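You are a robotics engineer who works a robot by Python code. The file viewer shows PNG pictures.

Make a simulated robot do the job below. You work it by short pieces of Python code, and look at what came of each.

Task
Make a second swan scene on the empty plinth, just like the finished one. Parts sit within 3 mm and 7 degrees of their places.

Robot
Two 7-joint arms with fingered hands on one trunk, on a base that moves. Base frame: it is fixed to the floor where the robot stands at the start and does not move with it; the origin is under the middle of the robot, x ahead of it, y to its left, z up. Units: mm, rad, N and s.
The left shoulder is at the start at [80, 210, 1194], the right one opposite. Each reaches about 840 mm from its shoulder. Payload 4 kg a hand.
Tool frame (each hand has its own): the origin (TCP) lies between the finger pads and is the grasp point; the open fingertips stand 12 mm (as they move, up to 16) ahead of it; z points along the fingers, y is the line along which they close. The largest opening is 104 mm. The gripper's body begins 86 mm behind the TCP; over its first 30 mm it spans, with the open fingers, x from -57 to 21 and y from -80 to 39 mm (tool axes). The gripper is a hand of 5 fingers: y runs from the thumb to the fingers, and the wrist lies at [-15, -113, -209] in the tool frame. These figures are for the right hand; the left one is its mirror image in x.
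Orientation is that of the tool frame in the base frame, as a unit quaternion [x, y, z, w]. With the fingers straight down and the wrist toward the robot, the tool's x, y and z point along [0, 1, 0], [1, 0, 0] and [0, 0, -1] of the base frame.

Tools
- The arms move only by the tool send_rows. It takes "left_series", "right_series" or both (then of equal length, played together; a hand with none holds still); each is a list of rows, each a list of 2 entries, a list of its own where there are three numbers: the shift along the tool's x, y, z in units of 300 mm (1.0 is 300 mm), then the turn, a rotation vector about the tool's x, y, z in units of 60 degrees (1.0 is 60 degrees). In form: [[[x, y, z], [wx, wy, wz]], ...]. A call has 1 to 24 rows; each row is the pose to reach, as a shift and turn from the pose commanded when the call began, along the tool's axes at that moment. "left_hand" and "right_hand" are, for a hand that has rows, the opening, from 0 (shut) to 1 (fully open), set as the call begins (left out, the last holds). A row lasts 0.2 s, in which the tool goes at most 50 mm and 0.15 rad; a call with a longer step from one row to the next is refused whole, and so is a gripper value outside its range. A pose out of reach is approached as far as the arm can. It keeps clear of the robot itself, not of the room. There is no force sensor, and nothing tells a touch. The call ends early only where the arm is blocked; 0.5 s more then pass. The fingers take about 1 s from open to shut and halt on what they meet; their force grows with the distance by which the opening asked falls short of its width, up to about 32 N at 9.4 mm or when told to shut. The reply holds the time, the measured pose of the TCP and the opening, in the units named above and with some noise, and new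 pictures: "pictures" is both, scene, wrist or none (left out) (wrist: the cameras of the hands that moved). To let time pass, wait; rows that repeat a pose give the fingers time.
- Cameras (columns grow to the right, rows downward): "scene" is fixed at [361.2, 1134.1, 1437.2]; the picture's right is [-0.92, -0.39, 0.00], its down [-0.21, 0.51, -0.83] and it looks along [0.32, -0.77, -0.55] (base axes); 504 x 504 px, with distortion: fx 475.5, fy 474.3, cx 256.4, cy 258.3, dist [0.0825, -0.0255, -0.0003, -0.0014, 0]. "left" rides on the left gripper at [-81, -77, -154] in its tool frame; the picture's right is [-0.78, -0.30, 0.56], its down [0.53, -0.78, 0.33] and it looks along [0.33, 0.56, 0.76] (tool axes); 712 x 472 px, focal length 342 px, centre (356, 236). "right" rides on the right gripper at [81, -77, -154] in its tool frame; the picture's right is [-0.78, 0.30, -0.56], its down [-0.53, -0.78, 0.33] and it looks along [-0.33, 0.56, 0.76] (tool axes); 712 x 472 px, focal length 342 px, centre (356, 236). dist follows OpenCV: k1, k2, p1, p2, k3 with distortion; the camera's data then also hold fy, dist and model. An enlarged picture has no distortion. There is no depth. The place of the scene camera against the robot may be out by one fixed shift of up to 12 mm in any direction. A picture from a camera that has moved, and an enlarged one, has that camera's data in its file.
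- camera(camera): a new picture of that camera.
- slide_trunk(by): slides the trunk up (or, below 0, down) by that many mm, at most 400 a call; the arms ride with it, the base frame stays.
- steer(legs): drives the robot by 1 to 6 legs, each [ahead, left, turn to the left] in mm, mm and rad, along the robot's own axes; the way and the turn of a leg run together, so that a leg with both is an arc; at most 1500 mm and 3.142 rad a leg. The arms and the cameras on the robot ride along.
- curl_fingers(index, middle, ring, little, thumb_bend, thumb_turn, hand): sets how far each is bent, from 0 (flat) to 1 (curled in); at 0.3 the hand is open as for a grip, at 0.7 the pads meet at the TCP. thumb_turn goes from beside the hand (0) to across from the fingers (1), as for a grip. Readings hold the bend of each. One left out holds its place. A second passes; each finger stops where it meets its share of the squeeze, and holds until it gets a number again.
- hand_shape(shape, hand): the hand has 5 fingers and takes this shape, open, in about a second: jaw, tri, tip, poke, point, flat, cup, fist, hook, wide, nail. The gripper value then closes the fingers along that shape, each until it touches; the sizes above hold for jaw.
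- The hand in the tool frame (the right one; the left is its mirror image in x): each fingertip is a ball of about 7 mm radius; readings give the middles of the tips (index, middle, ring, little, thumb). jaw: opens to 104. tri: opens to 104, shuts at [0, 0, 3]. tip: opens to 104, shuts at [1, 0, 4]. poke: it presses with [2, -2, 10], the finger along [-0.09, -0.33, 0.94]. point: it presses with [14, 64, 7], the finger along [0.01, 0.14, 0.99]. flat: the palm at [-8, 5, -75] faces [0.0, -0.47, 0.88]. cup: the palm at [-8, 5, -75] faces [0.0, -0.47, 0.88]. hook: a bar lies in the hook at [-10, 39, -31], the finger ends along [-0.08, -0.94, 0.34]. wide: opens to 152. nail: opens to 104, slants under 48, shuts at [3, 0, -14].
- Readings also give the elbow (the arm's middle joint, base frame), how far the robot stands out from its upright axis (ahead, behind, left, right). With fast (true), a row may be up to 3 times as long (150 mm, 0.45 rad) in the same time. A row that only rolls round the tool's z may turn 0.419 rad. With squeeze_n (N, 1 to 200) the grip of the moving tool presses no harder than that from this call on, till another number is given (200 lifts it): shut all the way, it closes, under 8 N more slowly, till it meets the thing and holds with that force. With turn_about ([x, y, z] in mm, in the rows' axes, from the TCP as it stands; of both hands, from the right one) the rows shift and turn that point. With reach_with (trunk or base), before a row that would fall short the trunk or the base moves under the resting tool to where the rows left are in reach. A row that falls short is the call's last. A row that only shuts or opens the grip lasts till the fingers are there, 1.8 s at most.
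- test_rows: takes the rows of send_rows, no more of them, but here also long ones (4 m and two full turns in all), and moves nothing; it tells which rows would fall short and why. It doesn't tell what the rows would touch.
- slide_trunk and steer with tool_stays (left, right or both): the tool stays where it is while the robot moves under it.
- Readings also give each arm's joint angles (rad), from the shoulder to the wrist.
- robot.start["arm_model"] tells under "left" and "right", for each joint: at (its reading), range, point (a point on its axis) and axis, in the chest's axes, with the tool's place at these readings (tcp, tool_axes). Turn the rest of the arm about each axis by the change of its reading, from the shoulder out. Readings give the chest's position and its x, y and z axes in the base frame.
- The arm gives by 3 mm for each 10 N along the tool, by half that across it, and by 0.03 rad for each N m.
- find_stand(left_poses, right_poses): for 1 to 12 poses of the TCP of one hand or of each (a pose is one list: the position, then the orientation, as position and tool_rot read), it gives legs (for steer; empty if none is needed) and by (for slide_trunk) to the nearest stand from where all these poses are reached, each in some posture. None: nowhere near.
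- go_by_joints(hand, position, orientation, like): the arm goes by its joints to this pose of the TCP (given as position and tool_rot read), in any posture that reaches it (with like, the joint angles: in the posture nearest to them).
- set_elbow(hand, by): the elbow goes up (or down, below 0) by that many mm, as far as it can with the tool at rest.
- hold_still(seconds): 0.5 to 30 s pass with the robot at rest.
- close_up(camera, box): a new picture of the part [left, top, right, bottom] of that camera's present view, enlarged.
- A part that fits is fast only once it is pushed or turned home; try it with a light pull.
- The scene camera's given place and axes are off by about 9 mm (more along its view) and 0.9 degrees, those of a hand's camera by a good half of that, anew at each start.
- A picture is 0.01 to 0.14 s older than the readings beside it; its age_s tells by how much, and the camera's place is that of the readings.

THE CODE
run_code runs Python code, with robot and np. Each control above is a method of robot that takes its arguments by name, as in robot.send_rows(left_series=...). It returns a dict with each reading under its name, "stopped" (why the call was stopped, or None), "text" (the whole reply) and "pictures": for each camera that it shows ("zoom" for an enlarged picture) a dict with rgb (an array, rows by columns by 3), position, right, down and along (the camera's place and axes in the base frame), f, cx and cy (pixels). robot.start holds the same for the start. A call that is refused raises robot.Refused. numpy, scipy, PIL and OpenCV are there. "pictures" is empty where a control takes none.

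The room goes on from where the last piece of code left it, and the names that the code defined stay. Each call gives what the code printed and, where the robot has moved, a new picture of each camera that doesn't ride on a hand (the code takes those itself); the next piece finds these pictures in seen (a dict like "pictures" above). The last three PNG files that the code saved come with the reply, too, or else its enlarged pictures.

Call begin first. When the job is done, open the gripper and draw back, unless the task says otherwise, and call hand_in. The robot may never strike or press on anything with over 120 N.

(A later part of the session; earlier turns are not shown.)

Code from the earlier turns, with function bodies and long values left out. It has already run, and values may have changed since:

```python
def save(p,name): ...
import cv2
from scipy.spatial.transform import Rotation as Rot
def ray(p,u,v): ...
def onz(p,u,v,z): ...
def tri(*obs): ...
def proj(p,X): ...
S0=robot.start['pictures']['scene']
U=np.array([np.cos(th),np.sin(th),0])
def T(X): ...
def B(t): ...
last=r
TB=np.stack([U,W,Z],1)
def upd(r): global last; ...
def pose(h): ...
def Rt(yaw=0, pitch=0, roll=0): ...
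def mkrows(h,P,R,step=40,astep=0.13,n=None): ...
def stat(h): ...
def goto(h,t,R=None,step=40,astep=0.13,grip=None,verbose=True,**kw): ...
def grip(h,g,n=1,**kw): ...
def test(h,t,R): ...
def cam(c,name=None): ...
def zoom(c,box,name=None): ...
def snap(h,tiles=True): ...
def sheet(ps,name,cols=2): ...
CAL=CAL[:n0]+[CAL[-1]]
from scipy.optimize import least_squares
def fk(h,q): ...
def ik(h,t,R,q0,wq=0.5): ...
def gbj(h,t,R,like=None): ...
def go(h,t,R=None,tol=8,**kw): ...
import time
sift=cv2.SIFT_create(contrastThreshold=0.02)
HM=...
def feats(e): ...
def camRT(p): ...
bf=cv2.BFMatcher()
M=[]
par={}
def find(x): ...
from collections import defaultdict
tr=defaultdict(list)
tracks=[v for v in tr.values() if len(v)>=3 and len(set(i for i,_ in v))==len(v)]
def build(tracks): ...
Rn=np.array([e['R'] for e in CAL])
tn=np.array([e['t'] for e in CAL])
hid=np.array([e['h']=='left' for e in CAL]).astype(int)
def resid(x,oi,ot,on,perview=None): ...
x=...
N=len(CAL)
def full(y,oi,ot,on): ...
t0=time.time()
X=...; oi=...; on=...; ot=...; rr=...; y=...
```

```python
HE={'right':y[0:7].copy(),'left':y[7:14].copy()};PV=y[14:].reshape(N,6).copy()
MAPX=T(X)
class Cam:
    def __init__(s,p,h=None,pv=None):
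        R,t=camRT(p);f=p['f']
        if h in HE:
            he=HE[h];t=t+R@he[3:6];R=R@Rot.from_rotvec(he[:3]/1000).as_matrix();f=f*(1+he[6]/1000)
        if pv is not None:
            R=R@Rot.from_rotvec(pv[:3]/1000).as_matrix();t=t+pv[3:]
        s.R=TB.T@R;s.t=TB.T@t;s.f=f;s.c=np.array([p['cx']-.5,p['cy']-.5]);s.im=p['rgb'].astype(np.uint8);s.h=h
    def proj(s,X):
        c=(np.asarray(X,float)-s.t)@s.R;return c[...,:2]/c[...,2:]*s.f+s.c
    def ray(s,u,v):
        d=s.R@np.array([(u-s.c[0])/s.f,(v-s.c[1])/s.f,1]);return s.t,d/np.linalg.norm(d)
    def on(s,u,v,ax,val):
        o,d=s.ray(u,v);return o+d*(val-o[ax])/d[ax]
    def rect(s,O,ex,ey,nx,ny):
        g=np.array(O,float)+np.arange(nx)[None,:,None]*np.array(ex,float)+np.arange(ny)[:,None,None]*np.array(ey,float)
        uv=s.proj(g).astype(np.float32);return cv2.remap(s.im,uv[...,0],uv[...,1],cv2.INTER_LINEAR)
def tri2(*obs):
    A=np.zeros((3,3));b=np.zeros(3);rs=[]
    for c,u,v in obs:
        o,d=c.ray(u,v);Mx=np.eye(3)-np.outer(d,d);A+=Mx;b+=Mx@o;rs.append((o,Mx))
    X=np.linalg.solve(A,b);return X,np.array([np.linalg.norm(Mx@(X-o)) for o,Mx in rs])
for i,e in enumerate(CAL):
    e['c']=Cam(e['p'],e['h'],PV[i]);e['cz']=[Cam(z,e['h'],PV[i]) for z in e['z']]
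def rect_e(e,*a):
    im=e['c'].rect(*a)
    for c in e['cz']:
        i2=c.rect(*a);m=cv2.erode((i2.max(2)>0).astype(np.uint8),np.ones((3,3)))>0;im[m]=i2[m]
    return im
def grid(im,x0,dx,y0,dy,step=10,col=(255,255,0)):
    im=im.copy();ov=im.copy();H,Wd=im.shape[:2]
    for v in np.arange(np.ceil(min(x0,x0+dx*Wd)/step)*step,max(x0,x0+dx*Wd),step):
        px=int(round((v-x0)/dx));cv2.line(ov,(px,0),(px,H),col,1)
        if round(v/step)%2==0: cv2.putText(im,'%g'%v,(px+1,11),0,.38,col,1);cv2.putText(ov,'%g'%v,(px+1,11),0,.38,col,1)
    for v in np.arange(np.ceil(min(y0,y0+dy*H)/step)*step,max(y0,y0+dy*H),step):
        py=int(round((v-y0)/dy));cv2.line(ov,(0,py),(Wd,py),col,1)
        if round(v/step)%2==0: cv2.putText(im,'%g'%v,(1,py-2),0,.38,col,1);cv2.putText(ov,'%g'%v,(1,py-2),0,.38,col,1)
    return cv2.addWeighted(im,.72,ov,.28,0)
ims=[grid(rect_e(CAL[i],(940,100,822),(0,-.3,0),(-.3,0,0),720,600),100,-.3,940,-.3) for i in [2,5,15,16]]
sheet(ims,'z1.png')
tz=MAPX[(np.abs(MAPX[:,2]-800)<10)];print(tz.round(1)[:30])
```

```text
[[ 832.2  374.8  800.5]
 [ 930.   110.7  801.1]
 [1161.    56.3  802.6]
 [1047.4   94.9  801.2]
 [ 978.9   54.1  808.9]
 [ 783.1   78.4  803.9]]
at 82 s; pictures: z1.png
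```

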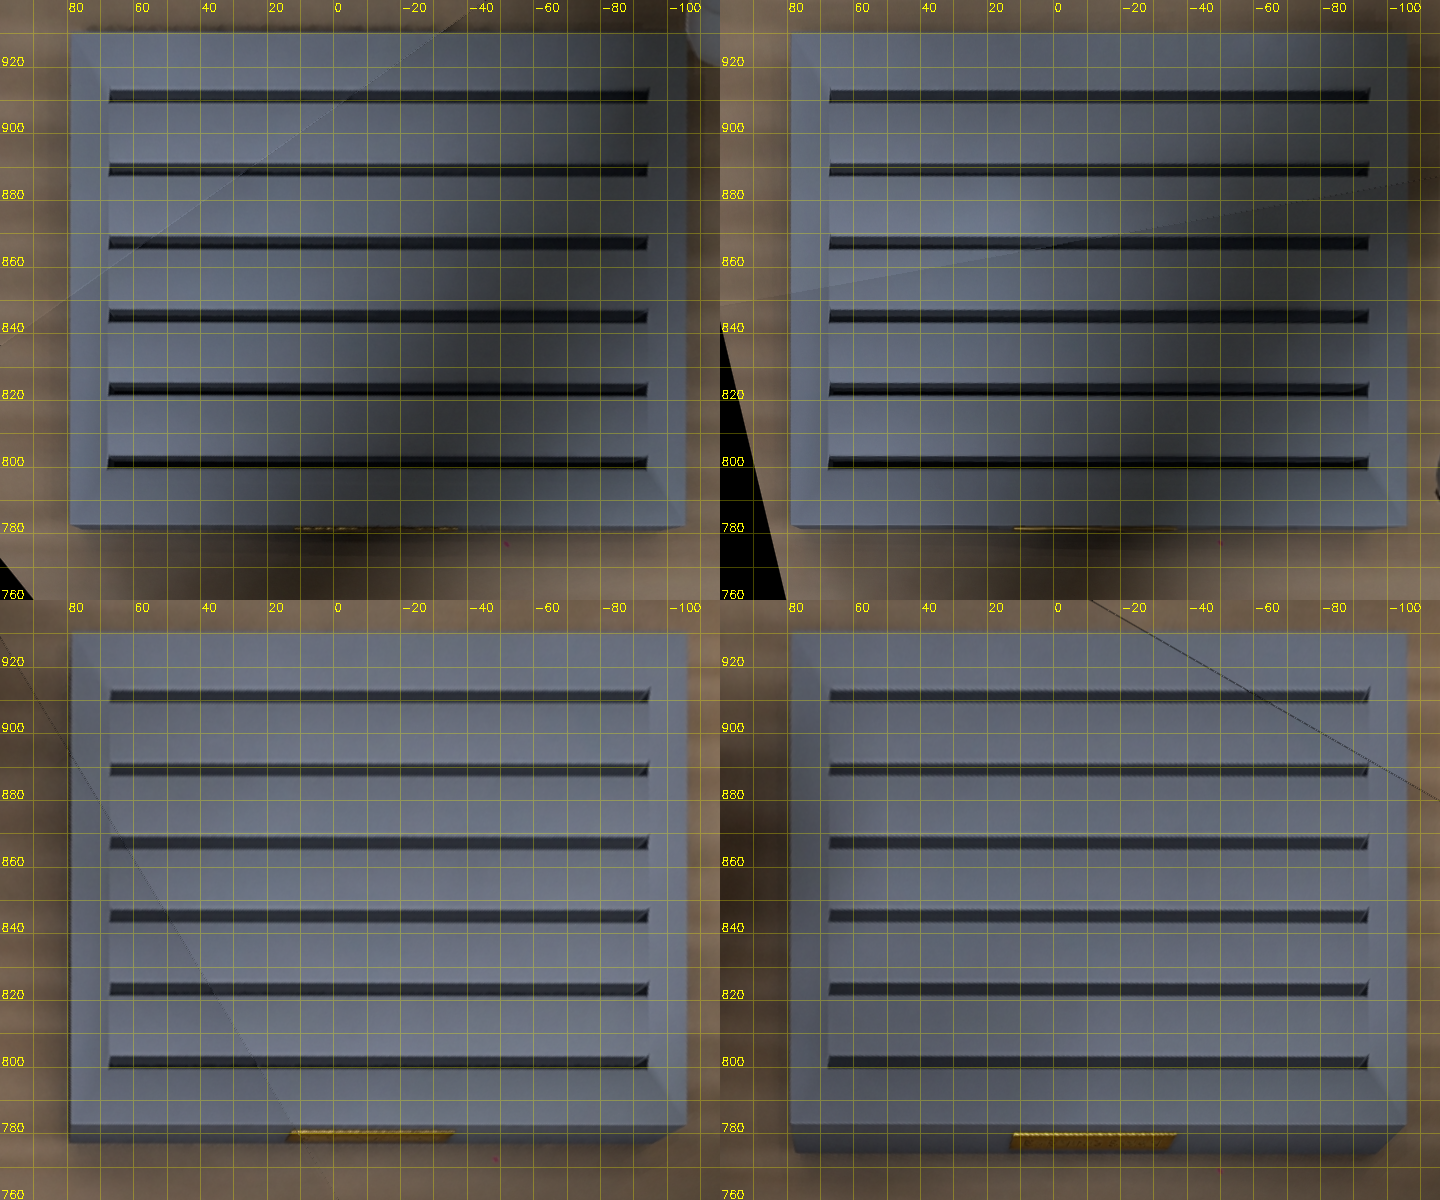

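```python
def edges(prof,x0,dx,thr):
    g=np.gradient(cv2.GaussianBlur(prof.astype(np.float32)[None],(0,0),1.5)[0]);out=[]
    for k in range(2,len(g)-2):
        if abs(g[k])>thr and abs(g[k])>=abs(g[k-1]) and abs(g[k])>abs(g[k+1]):
            a,b,c=np.abs(g[k-1:k+2]);out.append((round(x0+dx*(k+.5*(a-c)/(a-2*b+c)),2),int(np.sign(g[k]))))
    return out
for i in [2,3,5,15,16]:
    for w0 in [55,-70]:
        im=rect_e(CAL[i],(775,w0,822),(.1,0,0),(0,-.3,0),1600,30).astype(float).mean(2).mean(0)
        ed=edges(np.log(im+20),775,.1,.03)
        print(i,w0,[float(a) for a,s in ed])
ims=[grid(rect_e(CAL[i],(990,330,822),(0,-.5,0),(-.5,0,0),440,740),330,-.5,990,-.5) for i in [0,9,10,14]]
sheet(ims,'z1.png',4)
```

```text
2 55 [782.6500244140625, 799.8099975585938, 801.6199951171875, 803.3200073242188, 821.780029296875, 822.780029296875, 823.8900146484375, 825.280029296875, 843.6400146484375, 844.2999877929688, 845.4600219726562, 847.2100219726562, 865.5800170898438, 866.97998046875, 869.1500244140625, 887.530029296875, 888.5499877929688, 891.0800170898438, 909.4400024414062, 910.3400268554688, 913.010009765625, 930.469970703125]
2 -70 [782.3599853515625, 799.5499877929688, 801.3200073242188, 803.030029296875, 821.510009765625, 822.489990234375, 825.010009765625, 843.3400268554688, 844.0399780273438, 846.969970703125, 865.27001953125, 868.9199829101562, 887.239990234375, 890.8200073242188, 909.2100219726562, 912.75, 930.3300170898438]
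3 55 [780.3599853515625, 782.6799926757812, 799.719970703125, 800.9000244140625, 801.9000244140625, 803.3099975585938, 821.5800170898438, 823.280029296875, 825.239990234375, 843.530029296875, 844.6699829101562, 847.1699829101562, 865.4500122070312, 866.2100219726562, 869.0999755859375, 887.3300170898438, 891.030029296875, 909.2999877929688, 912.9600219726562]
3 -70 [780.1699829101562, 799.5399780273438, 800.7000122070312, 803.1599731445312, 821.3599853515625, 825.0599975585938, 843.3400268554688, 846.989990234375, 865.2899780273438, 868.9299926757812, 887.22998046875, 890.8599853515625, 909.2000122070312, 912.7899780273438]
5 55 [782.5599975585938, 799.6599731445312, 801.6199951171875, 803.239990234375, 821.6400146484375, 822.6799926757812, 823.72998046875, 825.2000122070312, 843.489990234375, 845.1799926757812, 847.1599731445312, 865.469970703125, 866.7100219726562, 869.0999755859375, 887.4099731445312, 888.22998046875, 891.0499877929688, 909.2999877929688, 913.0, 930.3699951171875]
5 -70 [782.4299926757812, 799.510009765625, 801.3699951171875, 803.010009765625, 821.489990234375, 822.4400024414062, 825.0399780273438, 843.260009765625, 847.02001953125, 865.260009765625, 868.97998046875, 887.280029296875, 890.8800048828125, 909.2000122070312, 912.8300170898438]
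15 55 [777.0999755859375, 782.719970703125, 799.7000122070312, 800.6300048828125, 803.2000122070312, 821.5900268554688, 825.1300048828125, 843.52001953125, 847.0999755859375, 865.469970703125, 869.0, 887.4600219726562, 890.9500122070312, 909.4299926757812, 912.8699951171875]
15 -70 [782.5900268554688, 799.5499877929688, 800.510009765625, 803.0800170898438, 821.4600219726562, 825.02001953125, 843.3800048828125, 846.97998046875, 865.3499755859375, 868.9199829101562, 887.3300170898438, 890.8400268554688, 909.3300170898438, 912.7899780273438]
16 55 [782.8800048828125, 799.5900268554688, 803.239990234375, 821.5800170898438, 825.1799926757812, 843.5700073242188, 847.1500244140625, 865.5700073242188, 869.0900268554688, 887.5499877929688, 890.969970703125, 909.5399780273438, 912.8900146484375]
16 -70 [782.6699829101562, 799.3699951171875, 803.030029296875, 821.3599853515625, 824.97998046875, 843.3400268554688, 846.9400024414062, 865.3300170898438, 868.8800048828125, 887.3300170898438, 890.7999877929688, 909.3200073242188, 912.719970703125]
at 82 s; pictures: z1.png
```

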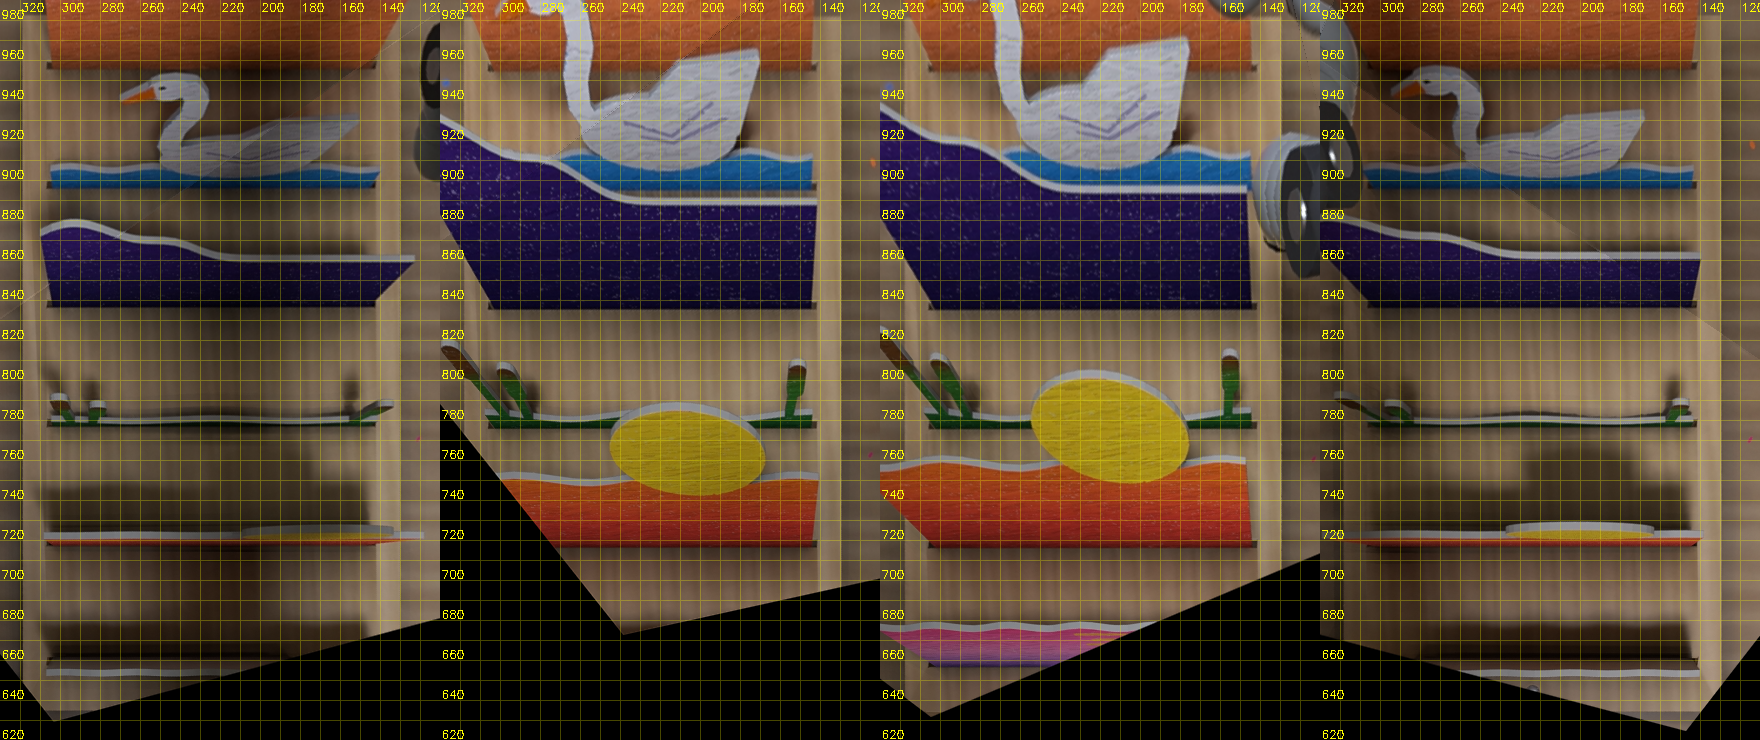

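```python
RU={'pink':659.0,'sun':718.8,'reed':778.6,'purple':838.4,'swan':898.2,'sky':958.0}
ims=[]
for n,i in [('pink',10),('sun',10),('reed',10),('purple',9),('swan',9),('sky',9)]:
    im=rect_e(CAL[i],(RU[n]-1.5,320,990),(0,-.35,0),(0,0,-.35),560,520)
    ims.append(grid(im,320,-.35,990,-.35))
sheet(ims,'z1.png',3)
```

```text
at 82 s; pictures: z1.png
```

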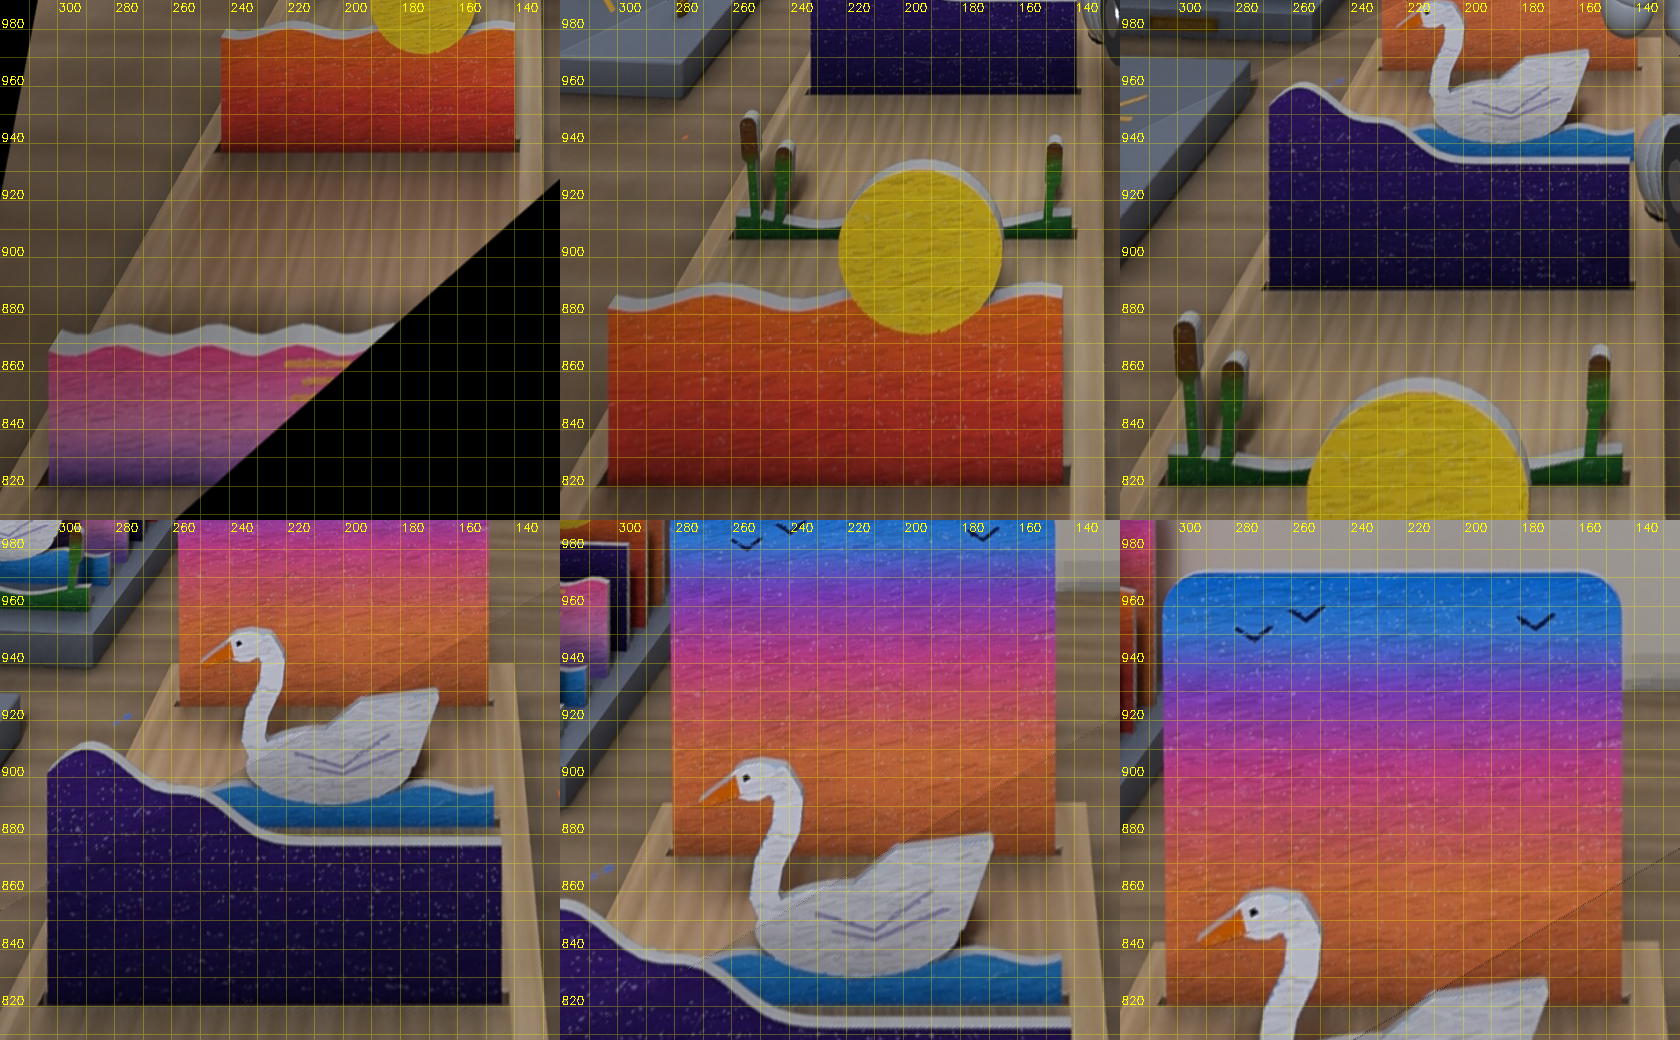

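```python
ims=[grid(rect_e(CAL[i],(1160,580,822),(0,-.3,0),(-.3,0,0),720,620),580,-.3,1160,-.3) for i in [0,9,11,12]]
sheet(ims,'z1.png',2)
ims=[]
for n,i in [('reed',0),('reed',18),('reed',16),('reed',11)]:
    im=rect_e(CAL[i],(RU[n]-1.5,320,890),(0,-.25,0),(0,0,-.25),780,340)
    ims.append(grid(im,320,-.25,890,-.25))
sheet(ims,'z2.png',2)
```

```text
at 82 s; pictures: z1.png, z2.png
```

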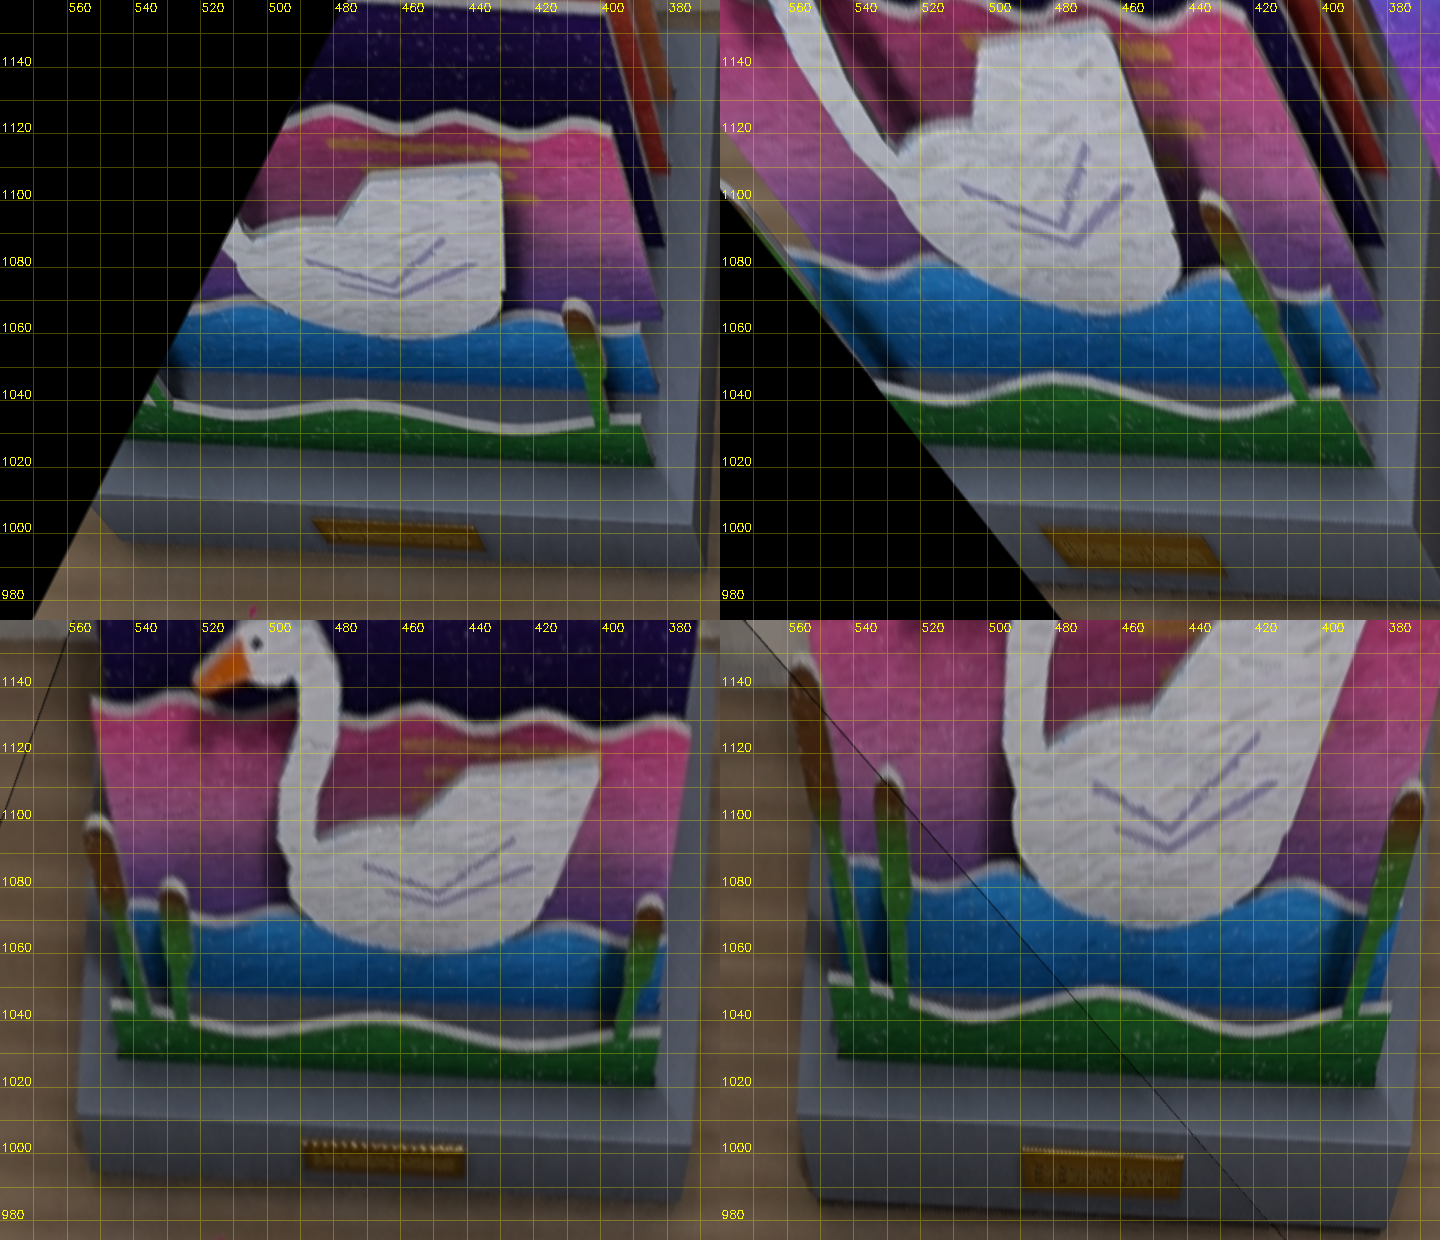

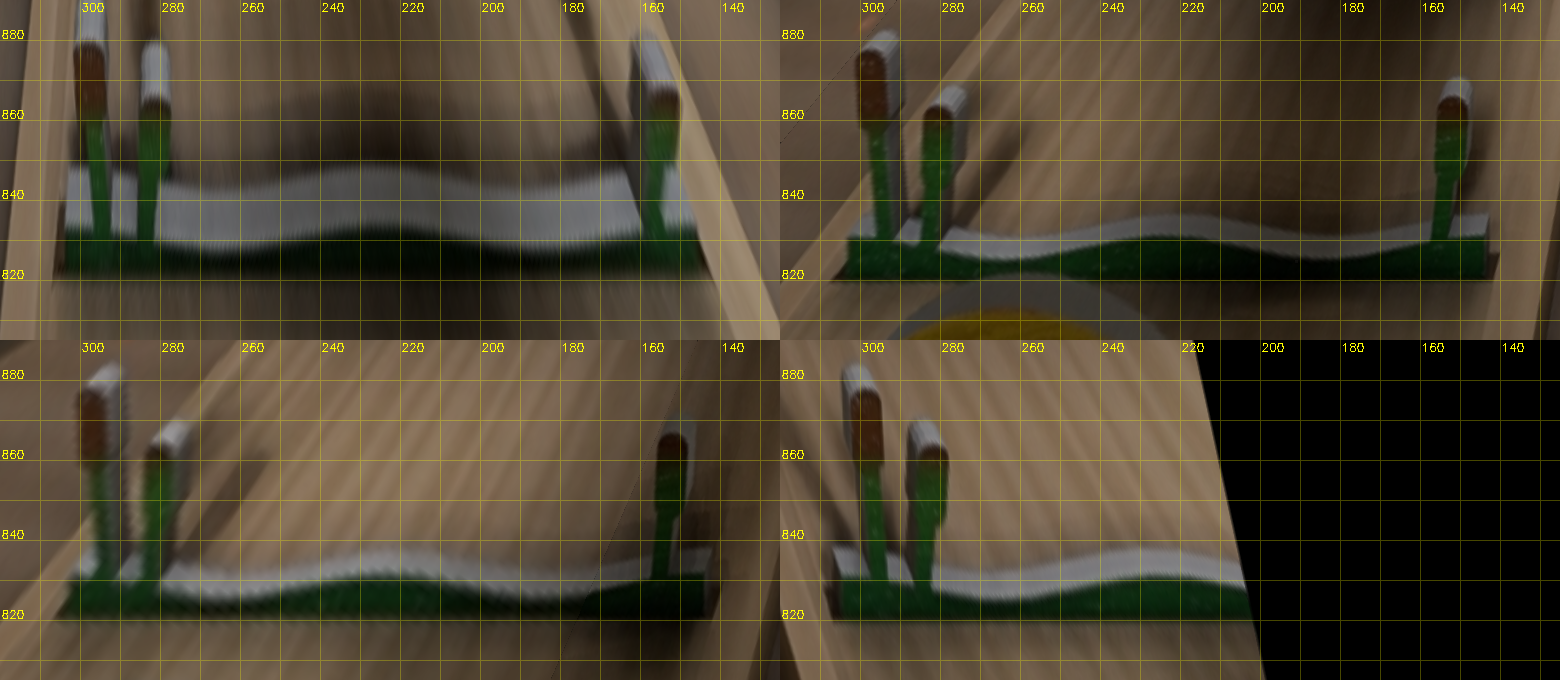

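```python
fn=np.array([0.9987,-0.0515,0]);fa=np.array([0.0515,0.9987,0]);fc=np.array([1024.4,464,0])
ims=[]
for k in range(6):
    im=rect_e(CAL[12],fc+fn*21.94*k+fa*96+np.array([0,0,992]),-.35*fa,(0,0,-.35),560,520)
    ims.append(grid(im,96+224,-.35,990,-.35))
sheet(ims,'z1.png',3)
```

```text
at 82 s; pictures: z1.png
```

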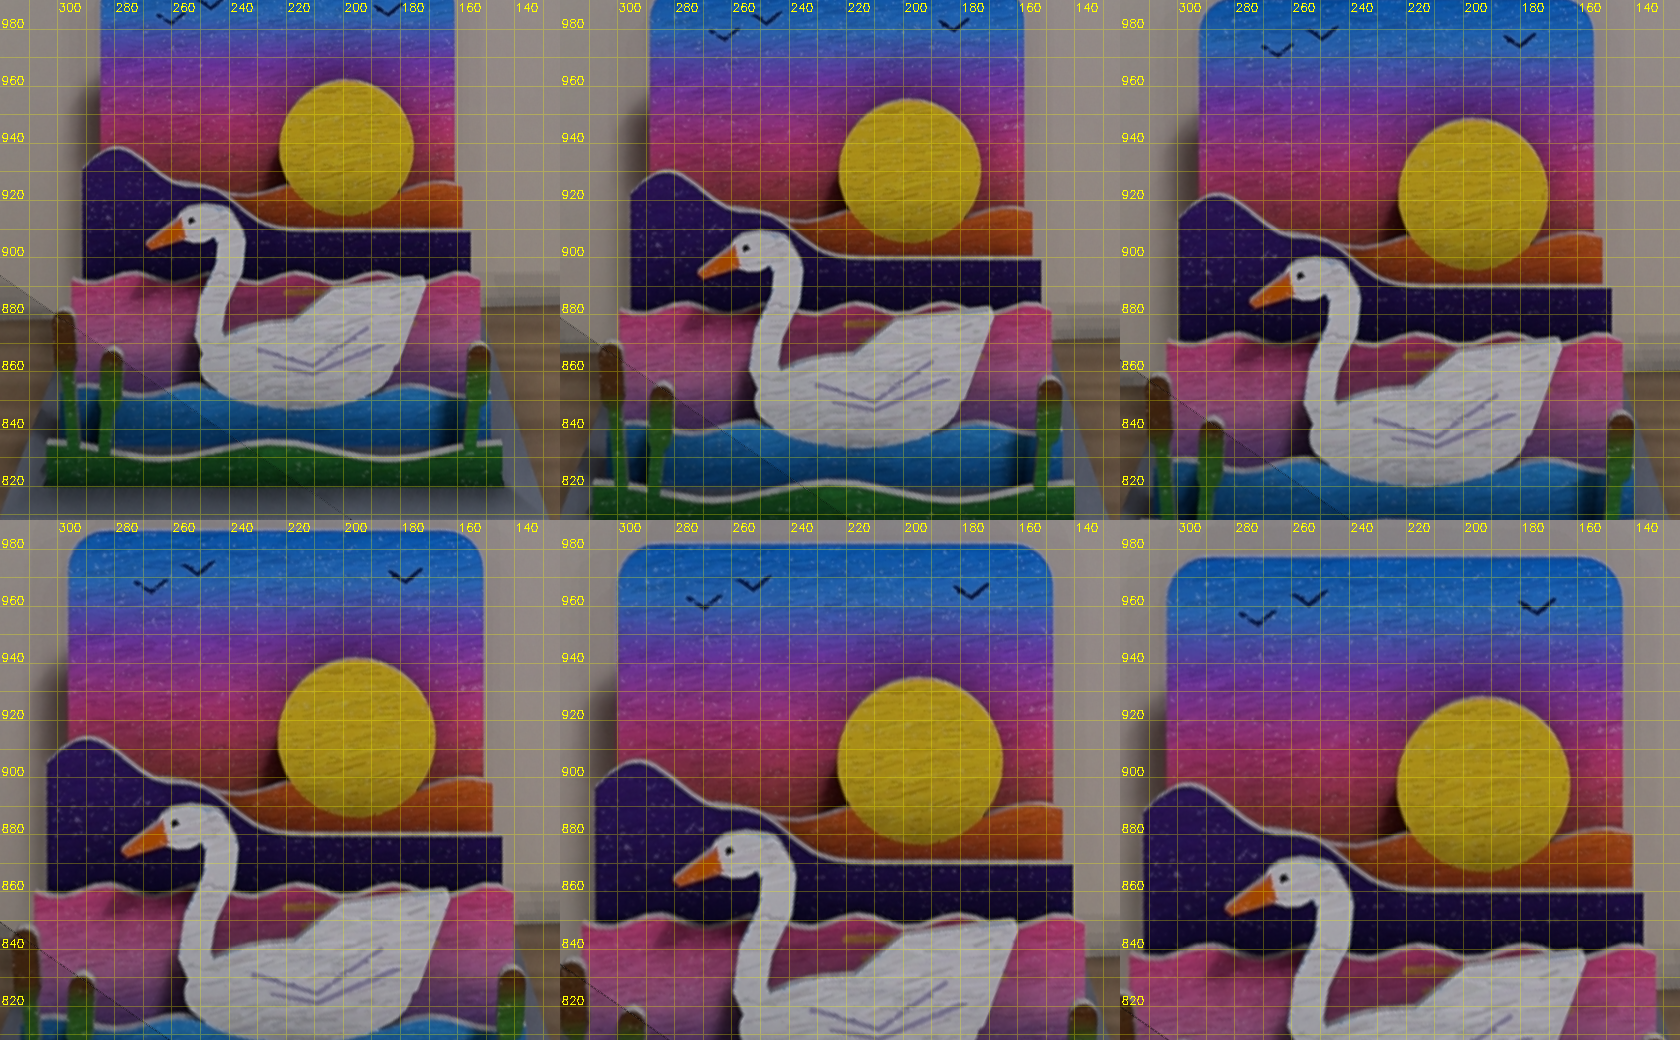

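```python
go('left',(740,400,1060),Rt(pitch=-15))
go('left',(700,600,1020),Rt(pitch=-25))
SC=T(S0['position']);tp=np.array([760,120,1050.])
xx=B(SC-tp-np.array([0,0,70]));xx/=np.linalg.norm(xx);yy=U-xx*(U@xx);yy/=np.linalg.norm(yy);Rv=np.stack([xx,yy,np.cross(xx,yy)],1)
go('right',tp,Rv)
grip('right',0.12,n=2);upd(robot.hold_still(seconds=.5));print(last['right_fingertips'],last['right_gripper_width'])
P,R=pose('right');uv=proj(S0,P+R@np.array([0,-30,-70]))[0];print(uv)
z=zoom('scene',[uv[0]-65,uv[1]-65,uv[0]+65,uv[1]+65]);c=Cam(z)
im=c.rect(T(P+R@np.array([0,70,-190])),T(R@np.array([0,-.3,0])),T(R@np.array([0,0,.3])),720,720)
im=cv2.convertScaleAbs(im,alpha=1.6)
save({'rgb':grid(im,70,-.3,-190,.3)},'z1.png')
```

```text
left T=[ 737.2  400.8 1057.5] yaw,roll,pitch=[ -0.19  -0.   -15.03] w=96.2 q=[-1.14  0.57  1.03  2.26 -0.42 -1.57 -0.3 ] elbow=[409. 323. 995.] stop=None
left T=[ 701.   598.8 1022.6] yaw,roll,pitch=[ -0.13   0.19 -24.88] w=96.2 q=[-0.55  0.28  1.45  2.23  0.57 -1.57 -0.8 ] elbow=[418. 410. 965.] stop=None
right T=[ 760.7  123.1 1052.1] yaw,roll,pitch=[ 5.35 19.98 -2.31] w=14.2 q=[-0.4   0.58  0.57  2.03  0.16 -1.91 -0.05] elbow=[495. 116. 992.] stop=None
[[8.8, 14.0, 3.9], [-9.8, 12.7, 3.4], [-25.1, -6.9, -55.0], [-35.8, -8.1, -61.8], [-0.2, -14.0, 3.4]] 12.5
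[274.144 142.523]
at 89 s; pictures: scene, z1.png
```

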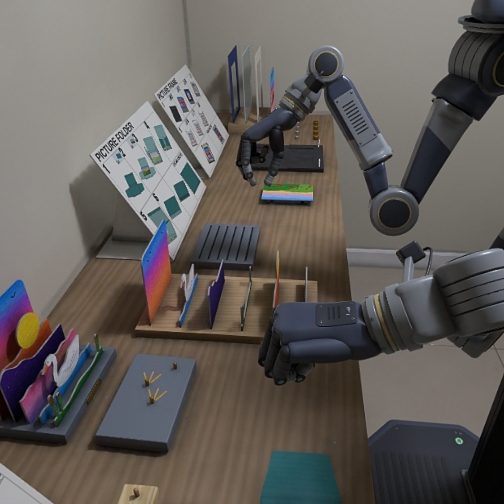

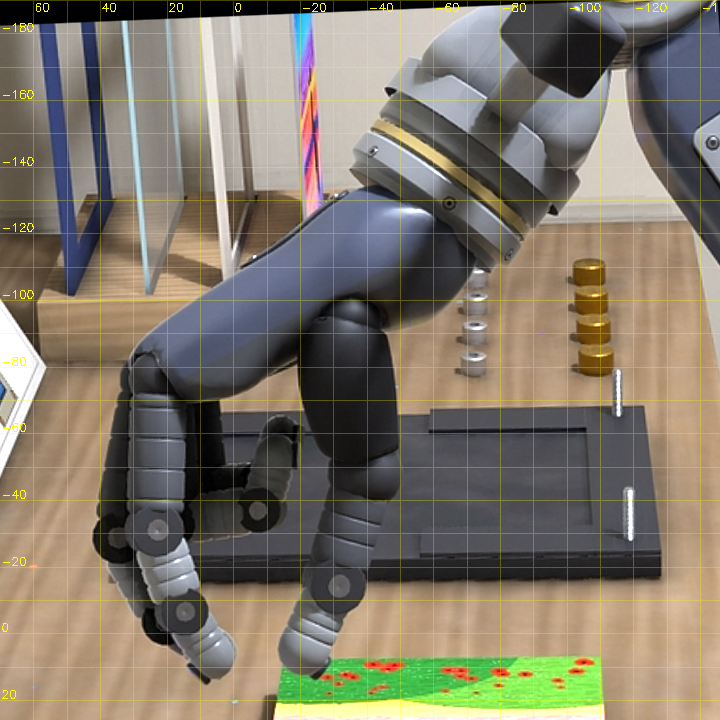

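```python
def fine(h,t,R,n=3,tol=.25,atol=.1,verbose=True,**kw):
    for i in range(n):
        upd(robot.hold_still(seconds=.5))
        p,Rr=pose(h);e=np.linalg.norm(T(p)-np.array(t));a=np.degrees(Rot.from_matrix(Rr.T@R).magnitude())
        if e<tol and a<atol+.1: break
        if e>10: raise RuntimeError('far')
        goto(h,t,R,verbose=False,**kw)
    if verbose: print(stat(h))
def zat(h,X,half=40,name=None):
    p=cam(h);c=Cam(p,h);uv=c.proj(X);half=max(half,39.4)
    hx=half*712/472;x0=np.clip(uv[0]-hx,0,712-2*hx);y0=np.clip(uv[1]-half,0,472-2*half)
    z=zoom(h,[x0,y0,x0+2*hx,y0+2*half],name);return Cam(z,h)
def szoom(X,half=42,name=None):
    uv=proj(S0,B(X))[0];return zoom('scene',[uv[0]-half,uv[1]-half,uv[0]+half,uv[1]+half],name)
def mark(c,pts,col=(255,0,0),im=None):
    im=c.im.copy() if im is None else im
    for p in np.atleast_2d(pts):
        u,v=c.proj(p);cv2.drawMarker(im,(int(round(u)),int(round(v))),col,cv2.MARKER_CROSS,9,1)
    return im
def tips(h):
    p,R=pose(h);return T(p+np.array(last[h+'_fingertips'])@R.T)
go('right',(778.6,290,1000),Rt())
go('right',(778.6,290,905),Rt(),step=20)
fine('right',(778.6,290,905),Rt())
print(tips('right'))
c=zat('right',(778.6,285,865),70)
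a=mark(c,tips('right')[[0,1,4]]);a=mark(c,[(777.1,297.5,877),(777.1,281.5,863),(777.1,303.5,820)],(0,255,255),a)
save({'rgb':a},'z1.png');szoom((778,290,880),50,'z2.png');cam('right','right.png');
```

```text
right T=[ 776.1  292.3 1000.5] yaw,roll,pitch=[ 0.09 -0.07  0.09] w=12.4 q=[-0.78  0.64  0.18  1.64 -0.46 -1.69  0.42] elbow=[ 474.  162. 1000.] stop=None
right T=[778.1 288.5 904.5] yaw,roll,pitch=[-0.26 -0.11  0.34] w=12.4 q=[-0.78  0.45  0.18  1.54 -0.43 -1.44  0.54] elbow=[440. 128. 976.] stop=None
right T=[779.  290.4 906.2] yaw,roll,pitch=[-0.49 -0.18 -0.14] w=12.4 q=[-0.78  0.45  0.18  1.54 -0.44 -1.43  0.54] elbow=[438. 130. 978.] stop=None
[[793.039 299.115 902.305]
 [791.579 280.528 902.862]
 [771.711 265.584 961.264]
 [770.404 254.917 968.095]
 [764.962 290.355 902.767]]
at 95 s; pictures: scene, z1.png, z2.png, right.png
```

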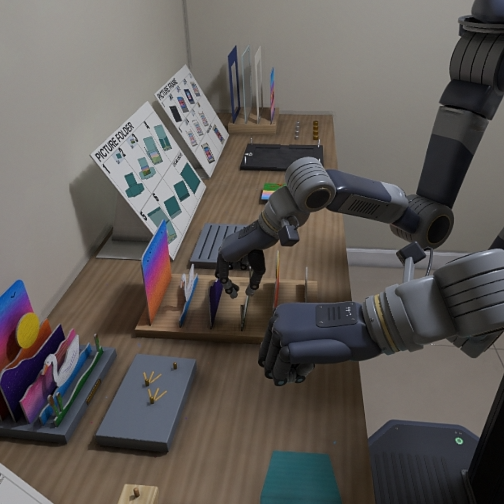

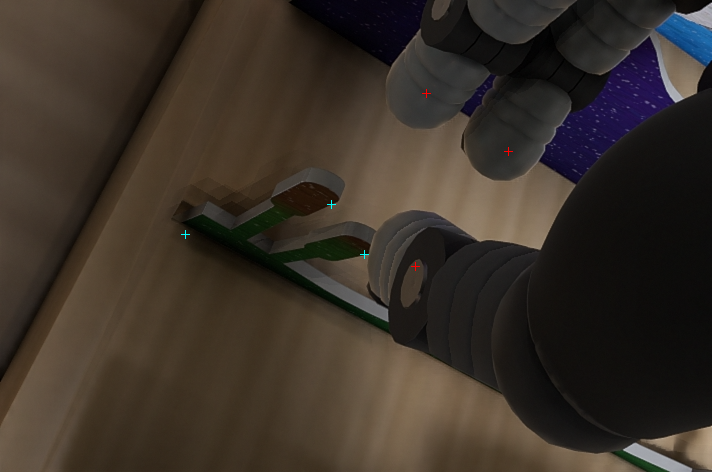

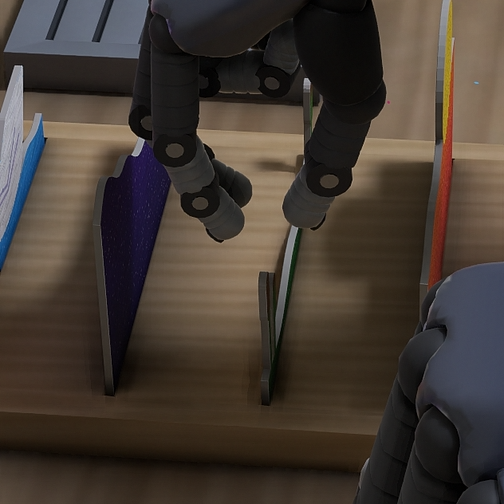

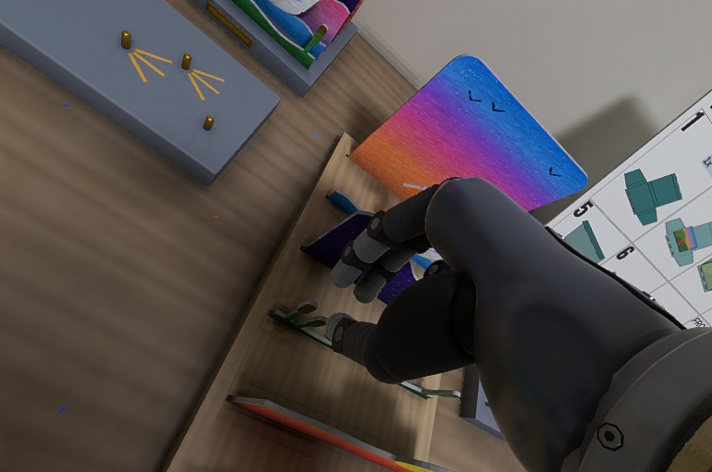

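```python
for i in range(3):
    upd(robot.hold_still(seconds=.7));print(stat('right'),last['chest position'],last['robot x, y, heading'])
c=zat('right',(778.6,285,865),70)
a=mark(c,tips('right')[[0,1,4]]);a=mark(c,[(777.1,297.5,877),(777.1,281.5,863),(777.1,303.5,820)],(0,255,255),a)
save({'rgb':a},'z1.png')
e=snap('right');c=Cam(e['p'],'right');e['c']=c;e['cz']=[Cam(z,'right') for z in e['z']]
save({'rgb':grid(rect_e(e,(990,340,820),(0,-.3,0),(-.3,0,0),720,1000),340,-.3,990,-.3)},'z2.png')
for d in [(0.5,0,0),(0.5,0,0),(0.5,0,0),(-0.5,0,0),(-0.5,0,0),(-.5,0,0),(0,0,0),(0,0,0)]:
    upd(robot.send_rows(right_series=[[[0,d[0]/300,0],[0,0,0]]]));s1=stat('right')[:75];upd(robot.hold_still(seconds=.5));print(d,s1,stat('right')[:75])
```

```text
right T=[778.8 290.7 906.1] yaw,roll,pitch=[-0.42 -0.18 -0.14] w=12.4 q=[-0.78  0.45  0.18  1.54 -0.44 -1.43  0.54] elbow=[438. 130. 978.] stop=None [194.8, 328.7, 1254.4] [191.1, 329.6, 0.302]
right T=[778.8 290.6 906.1] yaw,roll,pitch=[-0.42 -0.18 -0.14] w=12.4 q=[-0.78  0.45  0.18  1.54 -0.44 -1.43  0.54] elbow=[438. 130. 978.] stop=None [194.8, 328.6, 1254.4] [191.1, 329.6, 0.302]
right T=[778.8 290.6 906.1] yaw,roll,pitch=[-0.42 -0.18 -0.14] w=12.4 q=[-0.78  0.45  0.18  1.54 -0.44 -1.43  0.54] elbow=[438. 130. 978.] stop=None [194.8, 328.6, 1254.4] [191.1, 329.6, 0.302]
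(0.5, 0, 0) right T=[780.5 290.  905.3] yaw,roll,pitch=[-0.42 -0.18 -0.14] w=12.4 q=[-0 right T=[780.6 289.9 905.3] yaw,roll,pitch=[-0.42 -0.18 -0.14] w=12.4 q=[-0
(0.5, 0, 0) right T=[780.5 290.  905.3] yaw,roll,pitch=[-0.42 -0.18 -0.14] w=12.4 q=[-0 right T=[780.5 290.  905.3] yaw,roll,pitch=[-0.42 -0.18 -0.14] w=12.4 q=[-0
(0.5, 0, 0) right T=[781.  291.1 907.2] yaw,roll,pitch=[-0.42 -0.18 -0.14] w=12.4 q=[-0 right T=[781.  291.  907.1] yaw,roll,pitch=[-0.42 -0.18 -0.14] w=12.4 q=[-0
(-0.5, 0, 0) right T=[780.5 290.5 906.1] yaw,roll,pitch=[-0.42 -0.18 -0.14] w=12.4 q=[-0 right T=[780.6 290.6 906.3] yaw,roll,pitch=[-0.42 -0.18 -0.14] w=12.4 q=[-0
(-0.5, 0, 0) right T=[780.6 290.6 906.3] yaw,roll,pitch=[-0.42 -0.18 -0.14] w=12.4 q=[-0 right T=[780.6 290.6 906.3] yaw,roll,pitch=[-0.42 -0.18 -0.14] w=12.4 q=[-0
(-0.5, 0, 0) right T=[780.1 289.5 905.7] yaw,roll,pitch=[-0.42 -0.18 -0.14] w=12.4 q=[-0 right T=[780.  289.5 905.6] yaw,roll,pitch=[-0.42 -0.18 -0.14] w=12.4 q=[-0
(0, 0, 0) right T=[780.  289.5 905.7] yaw,roll,pitch=[-0.42 -0.18 -0.14] w=12.4 q=[-0 right T=[780.  289.5 905.7] yaw,roll,pitch=[-0.42 -0.18 -0.14] w=12.4 q=[-0
(0, 0, 0) right T=[780.  289.5 905.7] yaw,roll,pitch=[-0.42 -0.18 -0.14] w=12.4 q=[-0 right T=[780.  289.5 905.7] yaw,roll,pitch=[-0.42 -0.18 -0.14] w=12.4 q=[-0
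at 105 s; pictures: scene, z1.png, z2.png
```

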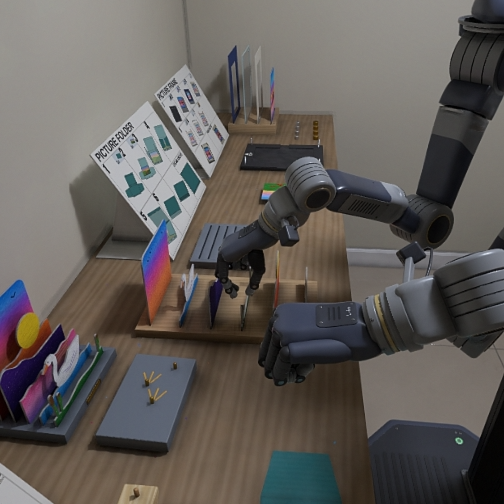

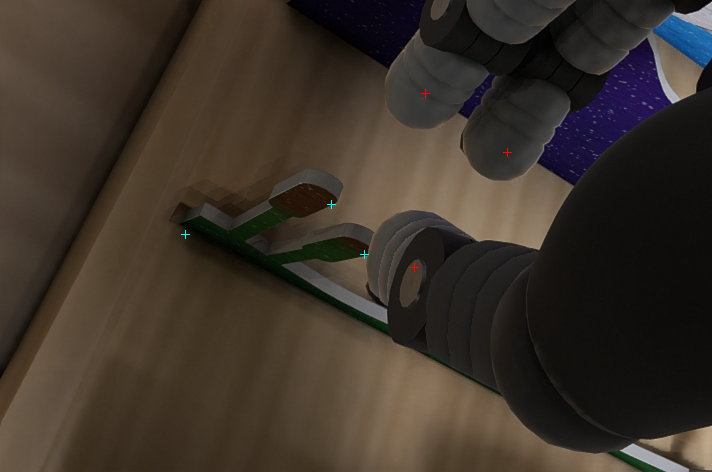

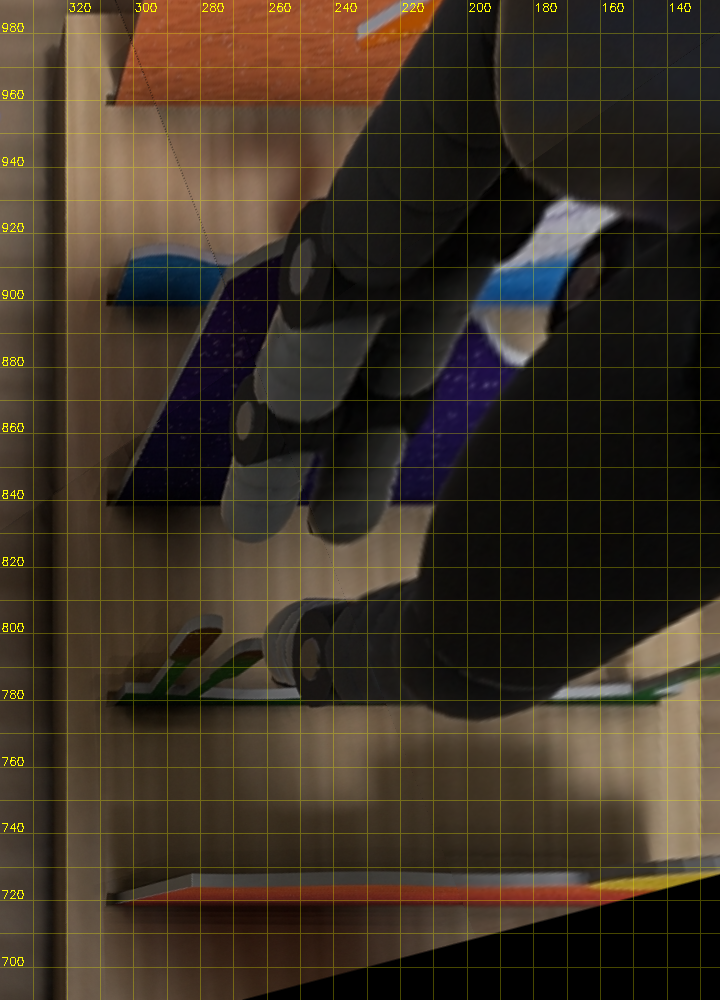

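```python
upd(robot.send_rows(right_series=[[[0,0,-30/300],[0,0,0]]]));upd(robot.hold_still(seconds=.5))
def fo(h):
    c=Cam(cam(h),h);return c
p0=T(pose('right')[0]);cm=np.zeros(3);q0=np.array(last['right_joint angles']);Rc0=fo('right').R
def trial(d,n=1):
    global cm
    d=np.array(d,float)
    upd(robot.send_rows(right_series=[[list(np.array([d[1],d[0],-d[2]])*(i+1)/n/300),[0,0,0]] for i in range(n)]));upd(robot.hold_still(seconds=.5));cm=cm+d
    print(cm,'err',(T(pose('right')[0])-p0-cm).round(1),'rot',(Rot.from_matrix(fo('right').R@Rc0.T).as_rotvec()*1000).round(1),((np.array(last['right_joint angles'])-q0)*1000).round(),np.array(last['chest position']))
for d in [(0,0,2),(0,0,2),(0,0,-2),(0,0,-2),(0,0,2),(0,0,-2),(.3,0,0),(.3,0,0),(.3,0,0),(.3,0,0),(.3,0,0),(-1.5,0,0)]: trial(d)
for d in [(0,0,10),(0,0,-10),(0,0,10),(0,0,-10)]: trial(d,5)
for by in [5,5,-5,-2,-3]:
    upd(robot.slide_trunk(by=by));cm=cm+[0,0,by];upd(robot.hold_still(seconds=.5))
    print('trunk',cm,'err',(T(pose('right')[0])-p0-cm).round(1),((np.array(last['right_joint angles'])-q0)*1000).round(),last['t'])
```

```text
[0. 0. 2.] err [1.5 0.9 1.2] rot [1.8 0.7 0.5] [ 0.  5. -1.  2.  0. -7. -2.] [ 194.8  328.7 1254.4]
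[0. 0. 4.] err [2.9 0.7 0.9] rot [ 0.5 -0.5  0.5] [  1.  12.  -1.   2.   0. -10.  -5.] [ 194.8  328.7 1254.4]
[0. 0. 2.] err [2.  0.3 1.6] rot [ 1.8 -0.2  0.3] [ 0.  7. -1.  2.  0. -7. -2.] [ 194.8  328.7 1254.4]
[0. 0. 0.] err [2.1 0.5 1.2] rot [1.8 0.7 0.4] [ 0.  4. -1.  0.  0. -3.  0.] [ 194.8  328.7 1254.4]
[0. 0. 2.] err [1.2 1.2 0.9] rot [ 1.4 -0.  -0.9] [ 0.  7. -1.  0. -2. -7.  0.] [ 194.8  328.7 1254.4]
[0. 0. 0.] err [ 1.9 -0.6  2.3] rot [0.9 0.6 0.1] [ 0.  4. -1. -2.  0. -2.  2.] [ 194.8  328.7 1254.4]
[0.3 0.  0. ] err [2.2 1.2 0.1] rot [1.5 1.1 0.9] [ 1.  2. -1. -2.  0.  0.  2.] [ 194.8  328.7 1254.4]
[0.6 0.  0. ] err [2.1 0.1 1.8] rot [-0.9  0.7  1. ] [ 1.  7. -1. -7.  0.  0.  2.] [ 194.8  328.7 1254.4]
[0.9 0.  0. ] err [1.8 0.1 1.7] rot [-0.9  0.8  1.1] [ 1.  7. -1. -7.  0.  0.  2.] [ 194.8  328.7 1254.4]
[1.2 0.  0. ] err [1.5 0.1 1.7] rot [-0.9  0.8  1.1] [ 1.  7. -1. -7.  0.  0.  2.] [ 194.8  328.7 1254.4]
[1.5 0.  0. ] err [ 2.5 -0.2  0.5] rot [1.3 3.4 1.1] [ 3.  9. -1. -9.  0.  2. -2.] [ 194.8  328.7 1254.4]
[0. 0. 0.] err [2.5 0.2 0.9] rot [ 1.5 -1.8 -0.1] [ 1.  5. -1. -4.  0. -2.  0.] [ 194.8  328.7 1254.4]
[ 0.  0. 10.] err [2.  0.7 1.2] rot [1.5 0.5 1. ] [-18.  28.  25.   7. -12. -24. -23.] [ 194.8  328.7 1254.1]
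[0. 0. 0.] err [0.6 1.6 1.3] rot [ 0.1 -0.5 -0.4] [-20.   7.  25.  -2.  -9.   2.  -9.] [ 194.8  328.7 1254.1]
[ 0.  0. 10.] err [2.4 0.2 0.4] rot [1.6 0.4 1. ] [-16.  25.  23.   8. -11. -24. -21.] [ 194.8  328.7 1254.1]
[0. 0. 0.] err [1.9 1.4 2.7] rot [-1.4 -0.2  0.4] [-18.   7.  23.  -2.  -9.   0.  -7.] [ 194.8  328.7 1254.1]
trunk [0. 0. 5.] err [2.2 0.1 1.2] [-25.   7.  33.   0. -12.   2. -11.] 126.6
trunk [ 0.  0. 10.] err [1.9 1.6 1.7] [-21.  11.  28.  -2. -11.  -2. -11.] 127.8
trunk [0. 0. 5.] err [1.4 0.2 0.4] [-23.   7.  30.  -4. -11.   5.  -9.] 129.1
trunk [0. 0. 3.] err [3.  0.8 2.8] [-23.   7.  32.  -2. -11.   4. -11.] 130.2
trunk [0. 0. 0.] err [1.  1.2 0.1] [-23.   9.  30.  -4. -11.   4. -11.] 131.4
at 131 s; pictures: scene
```

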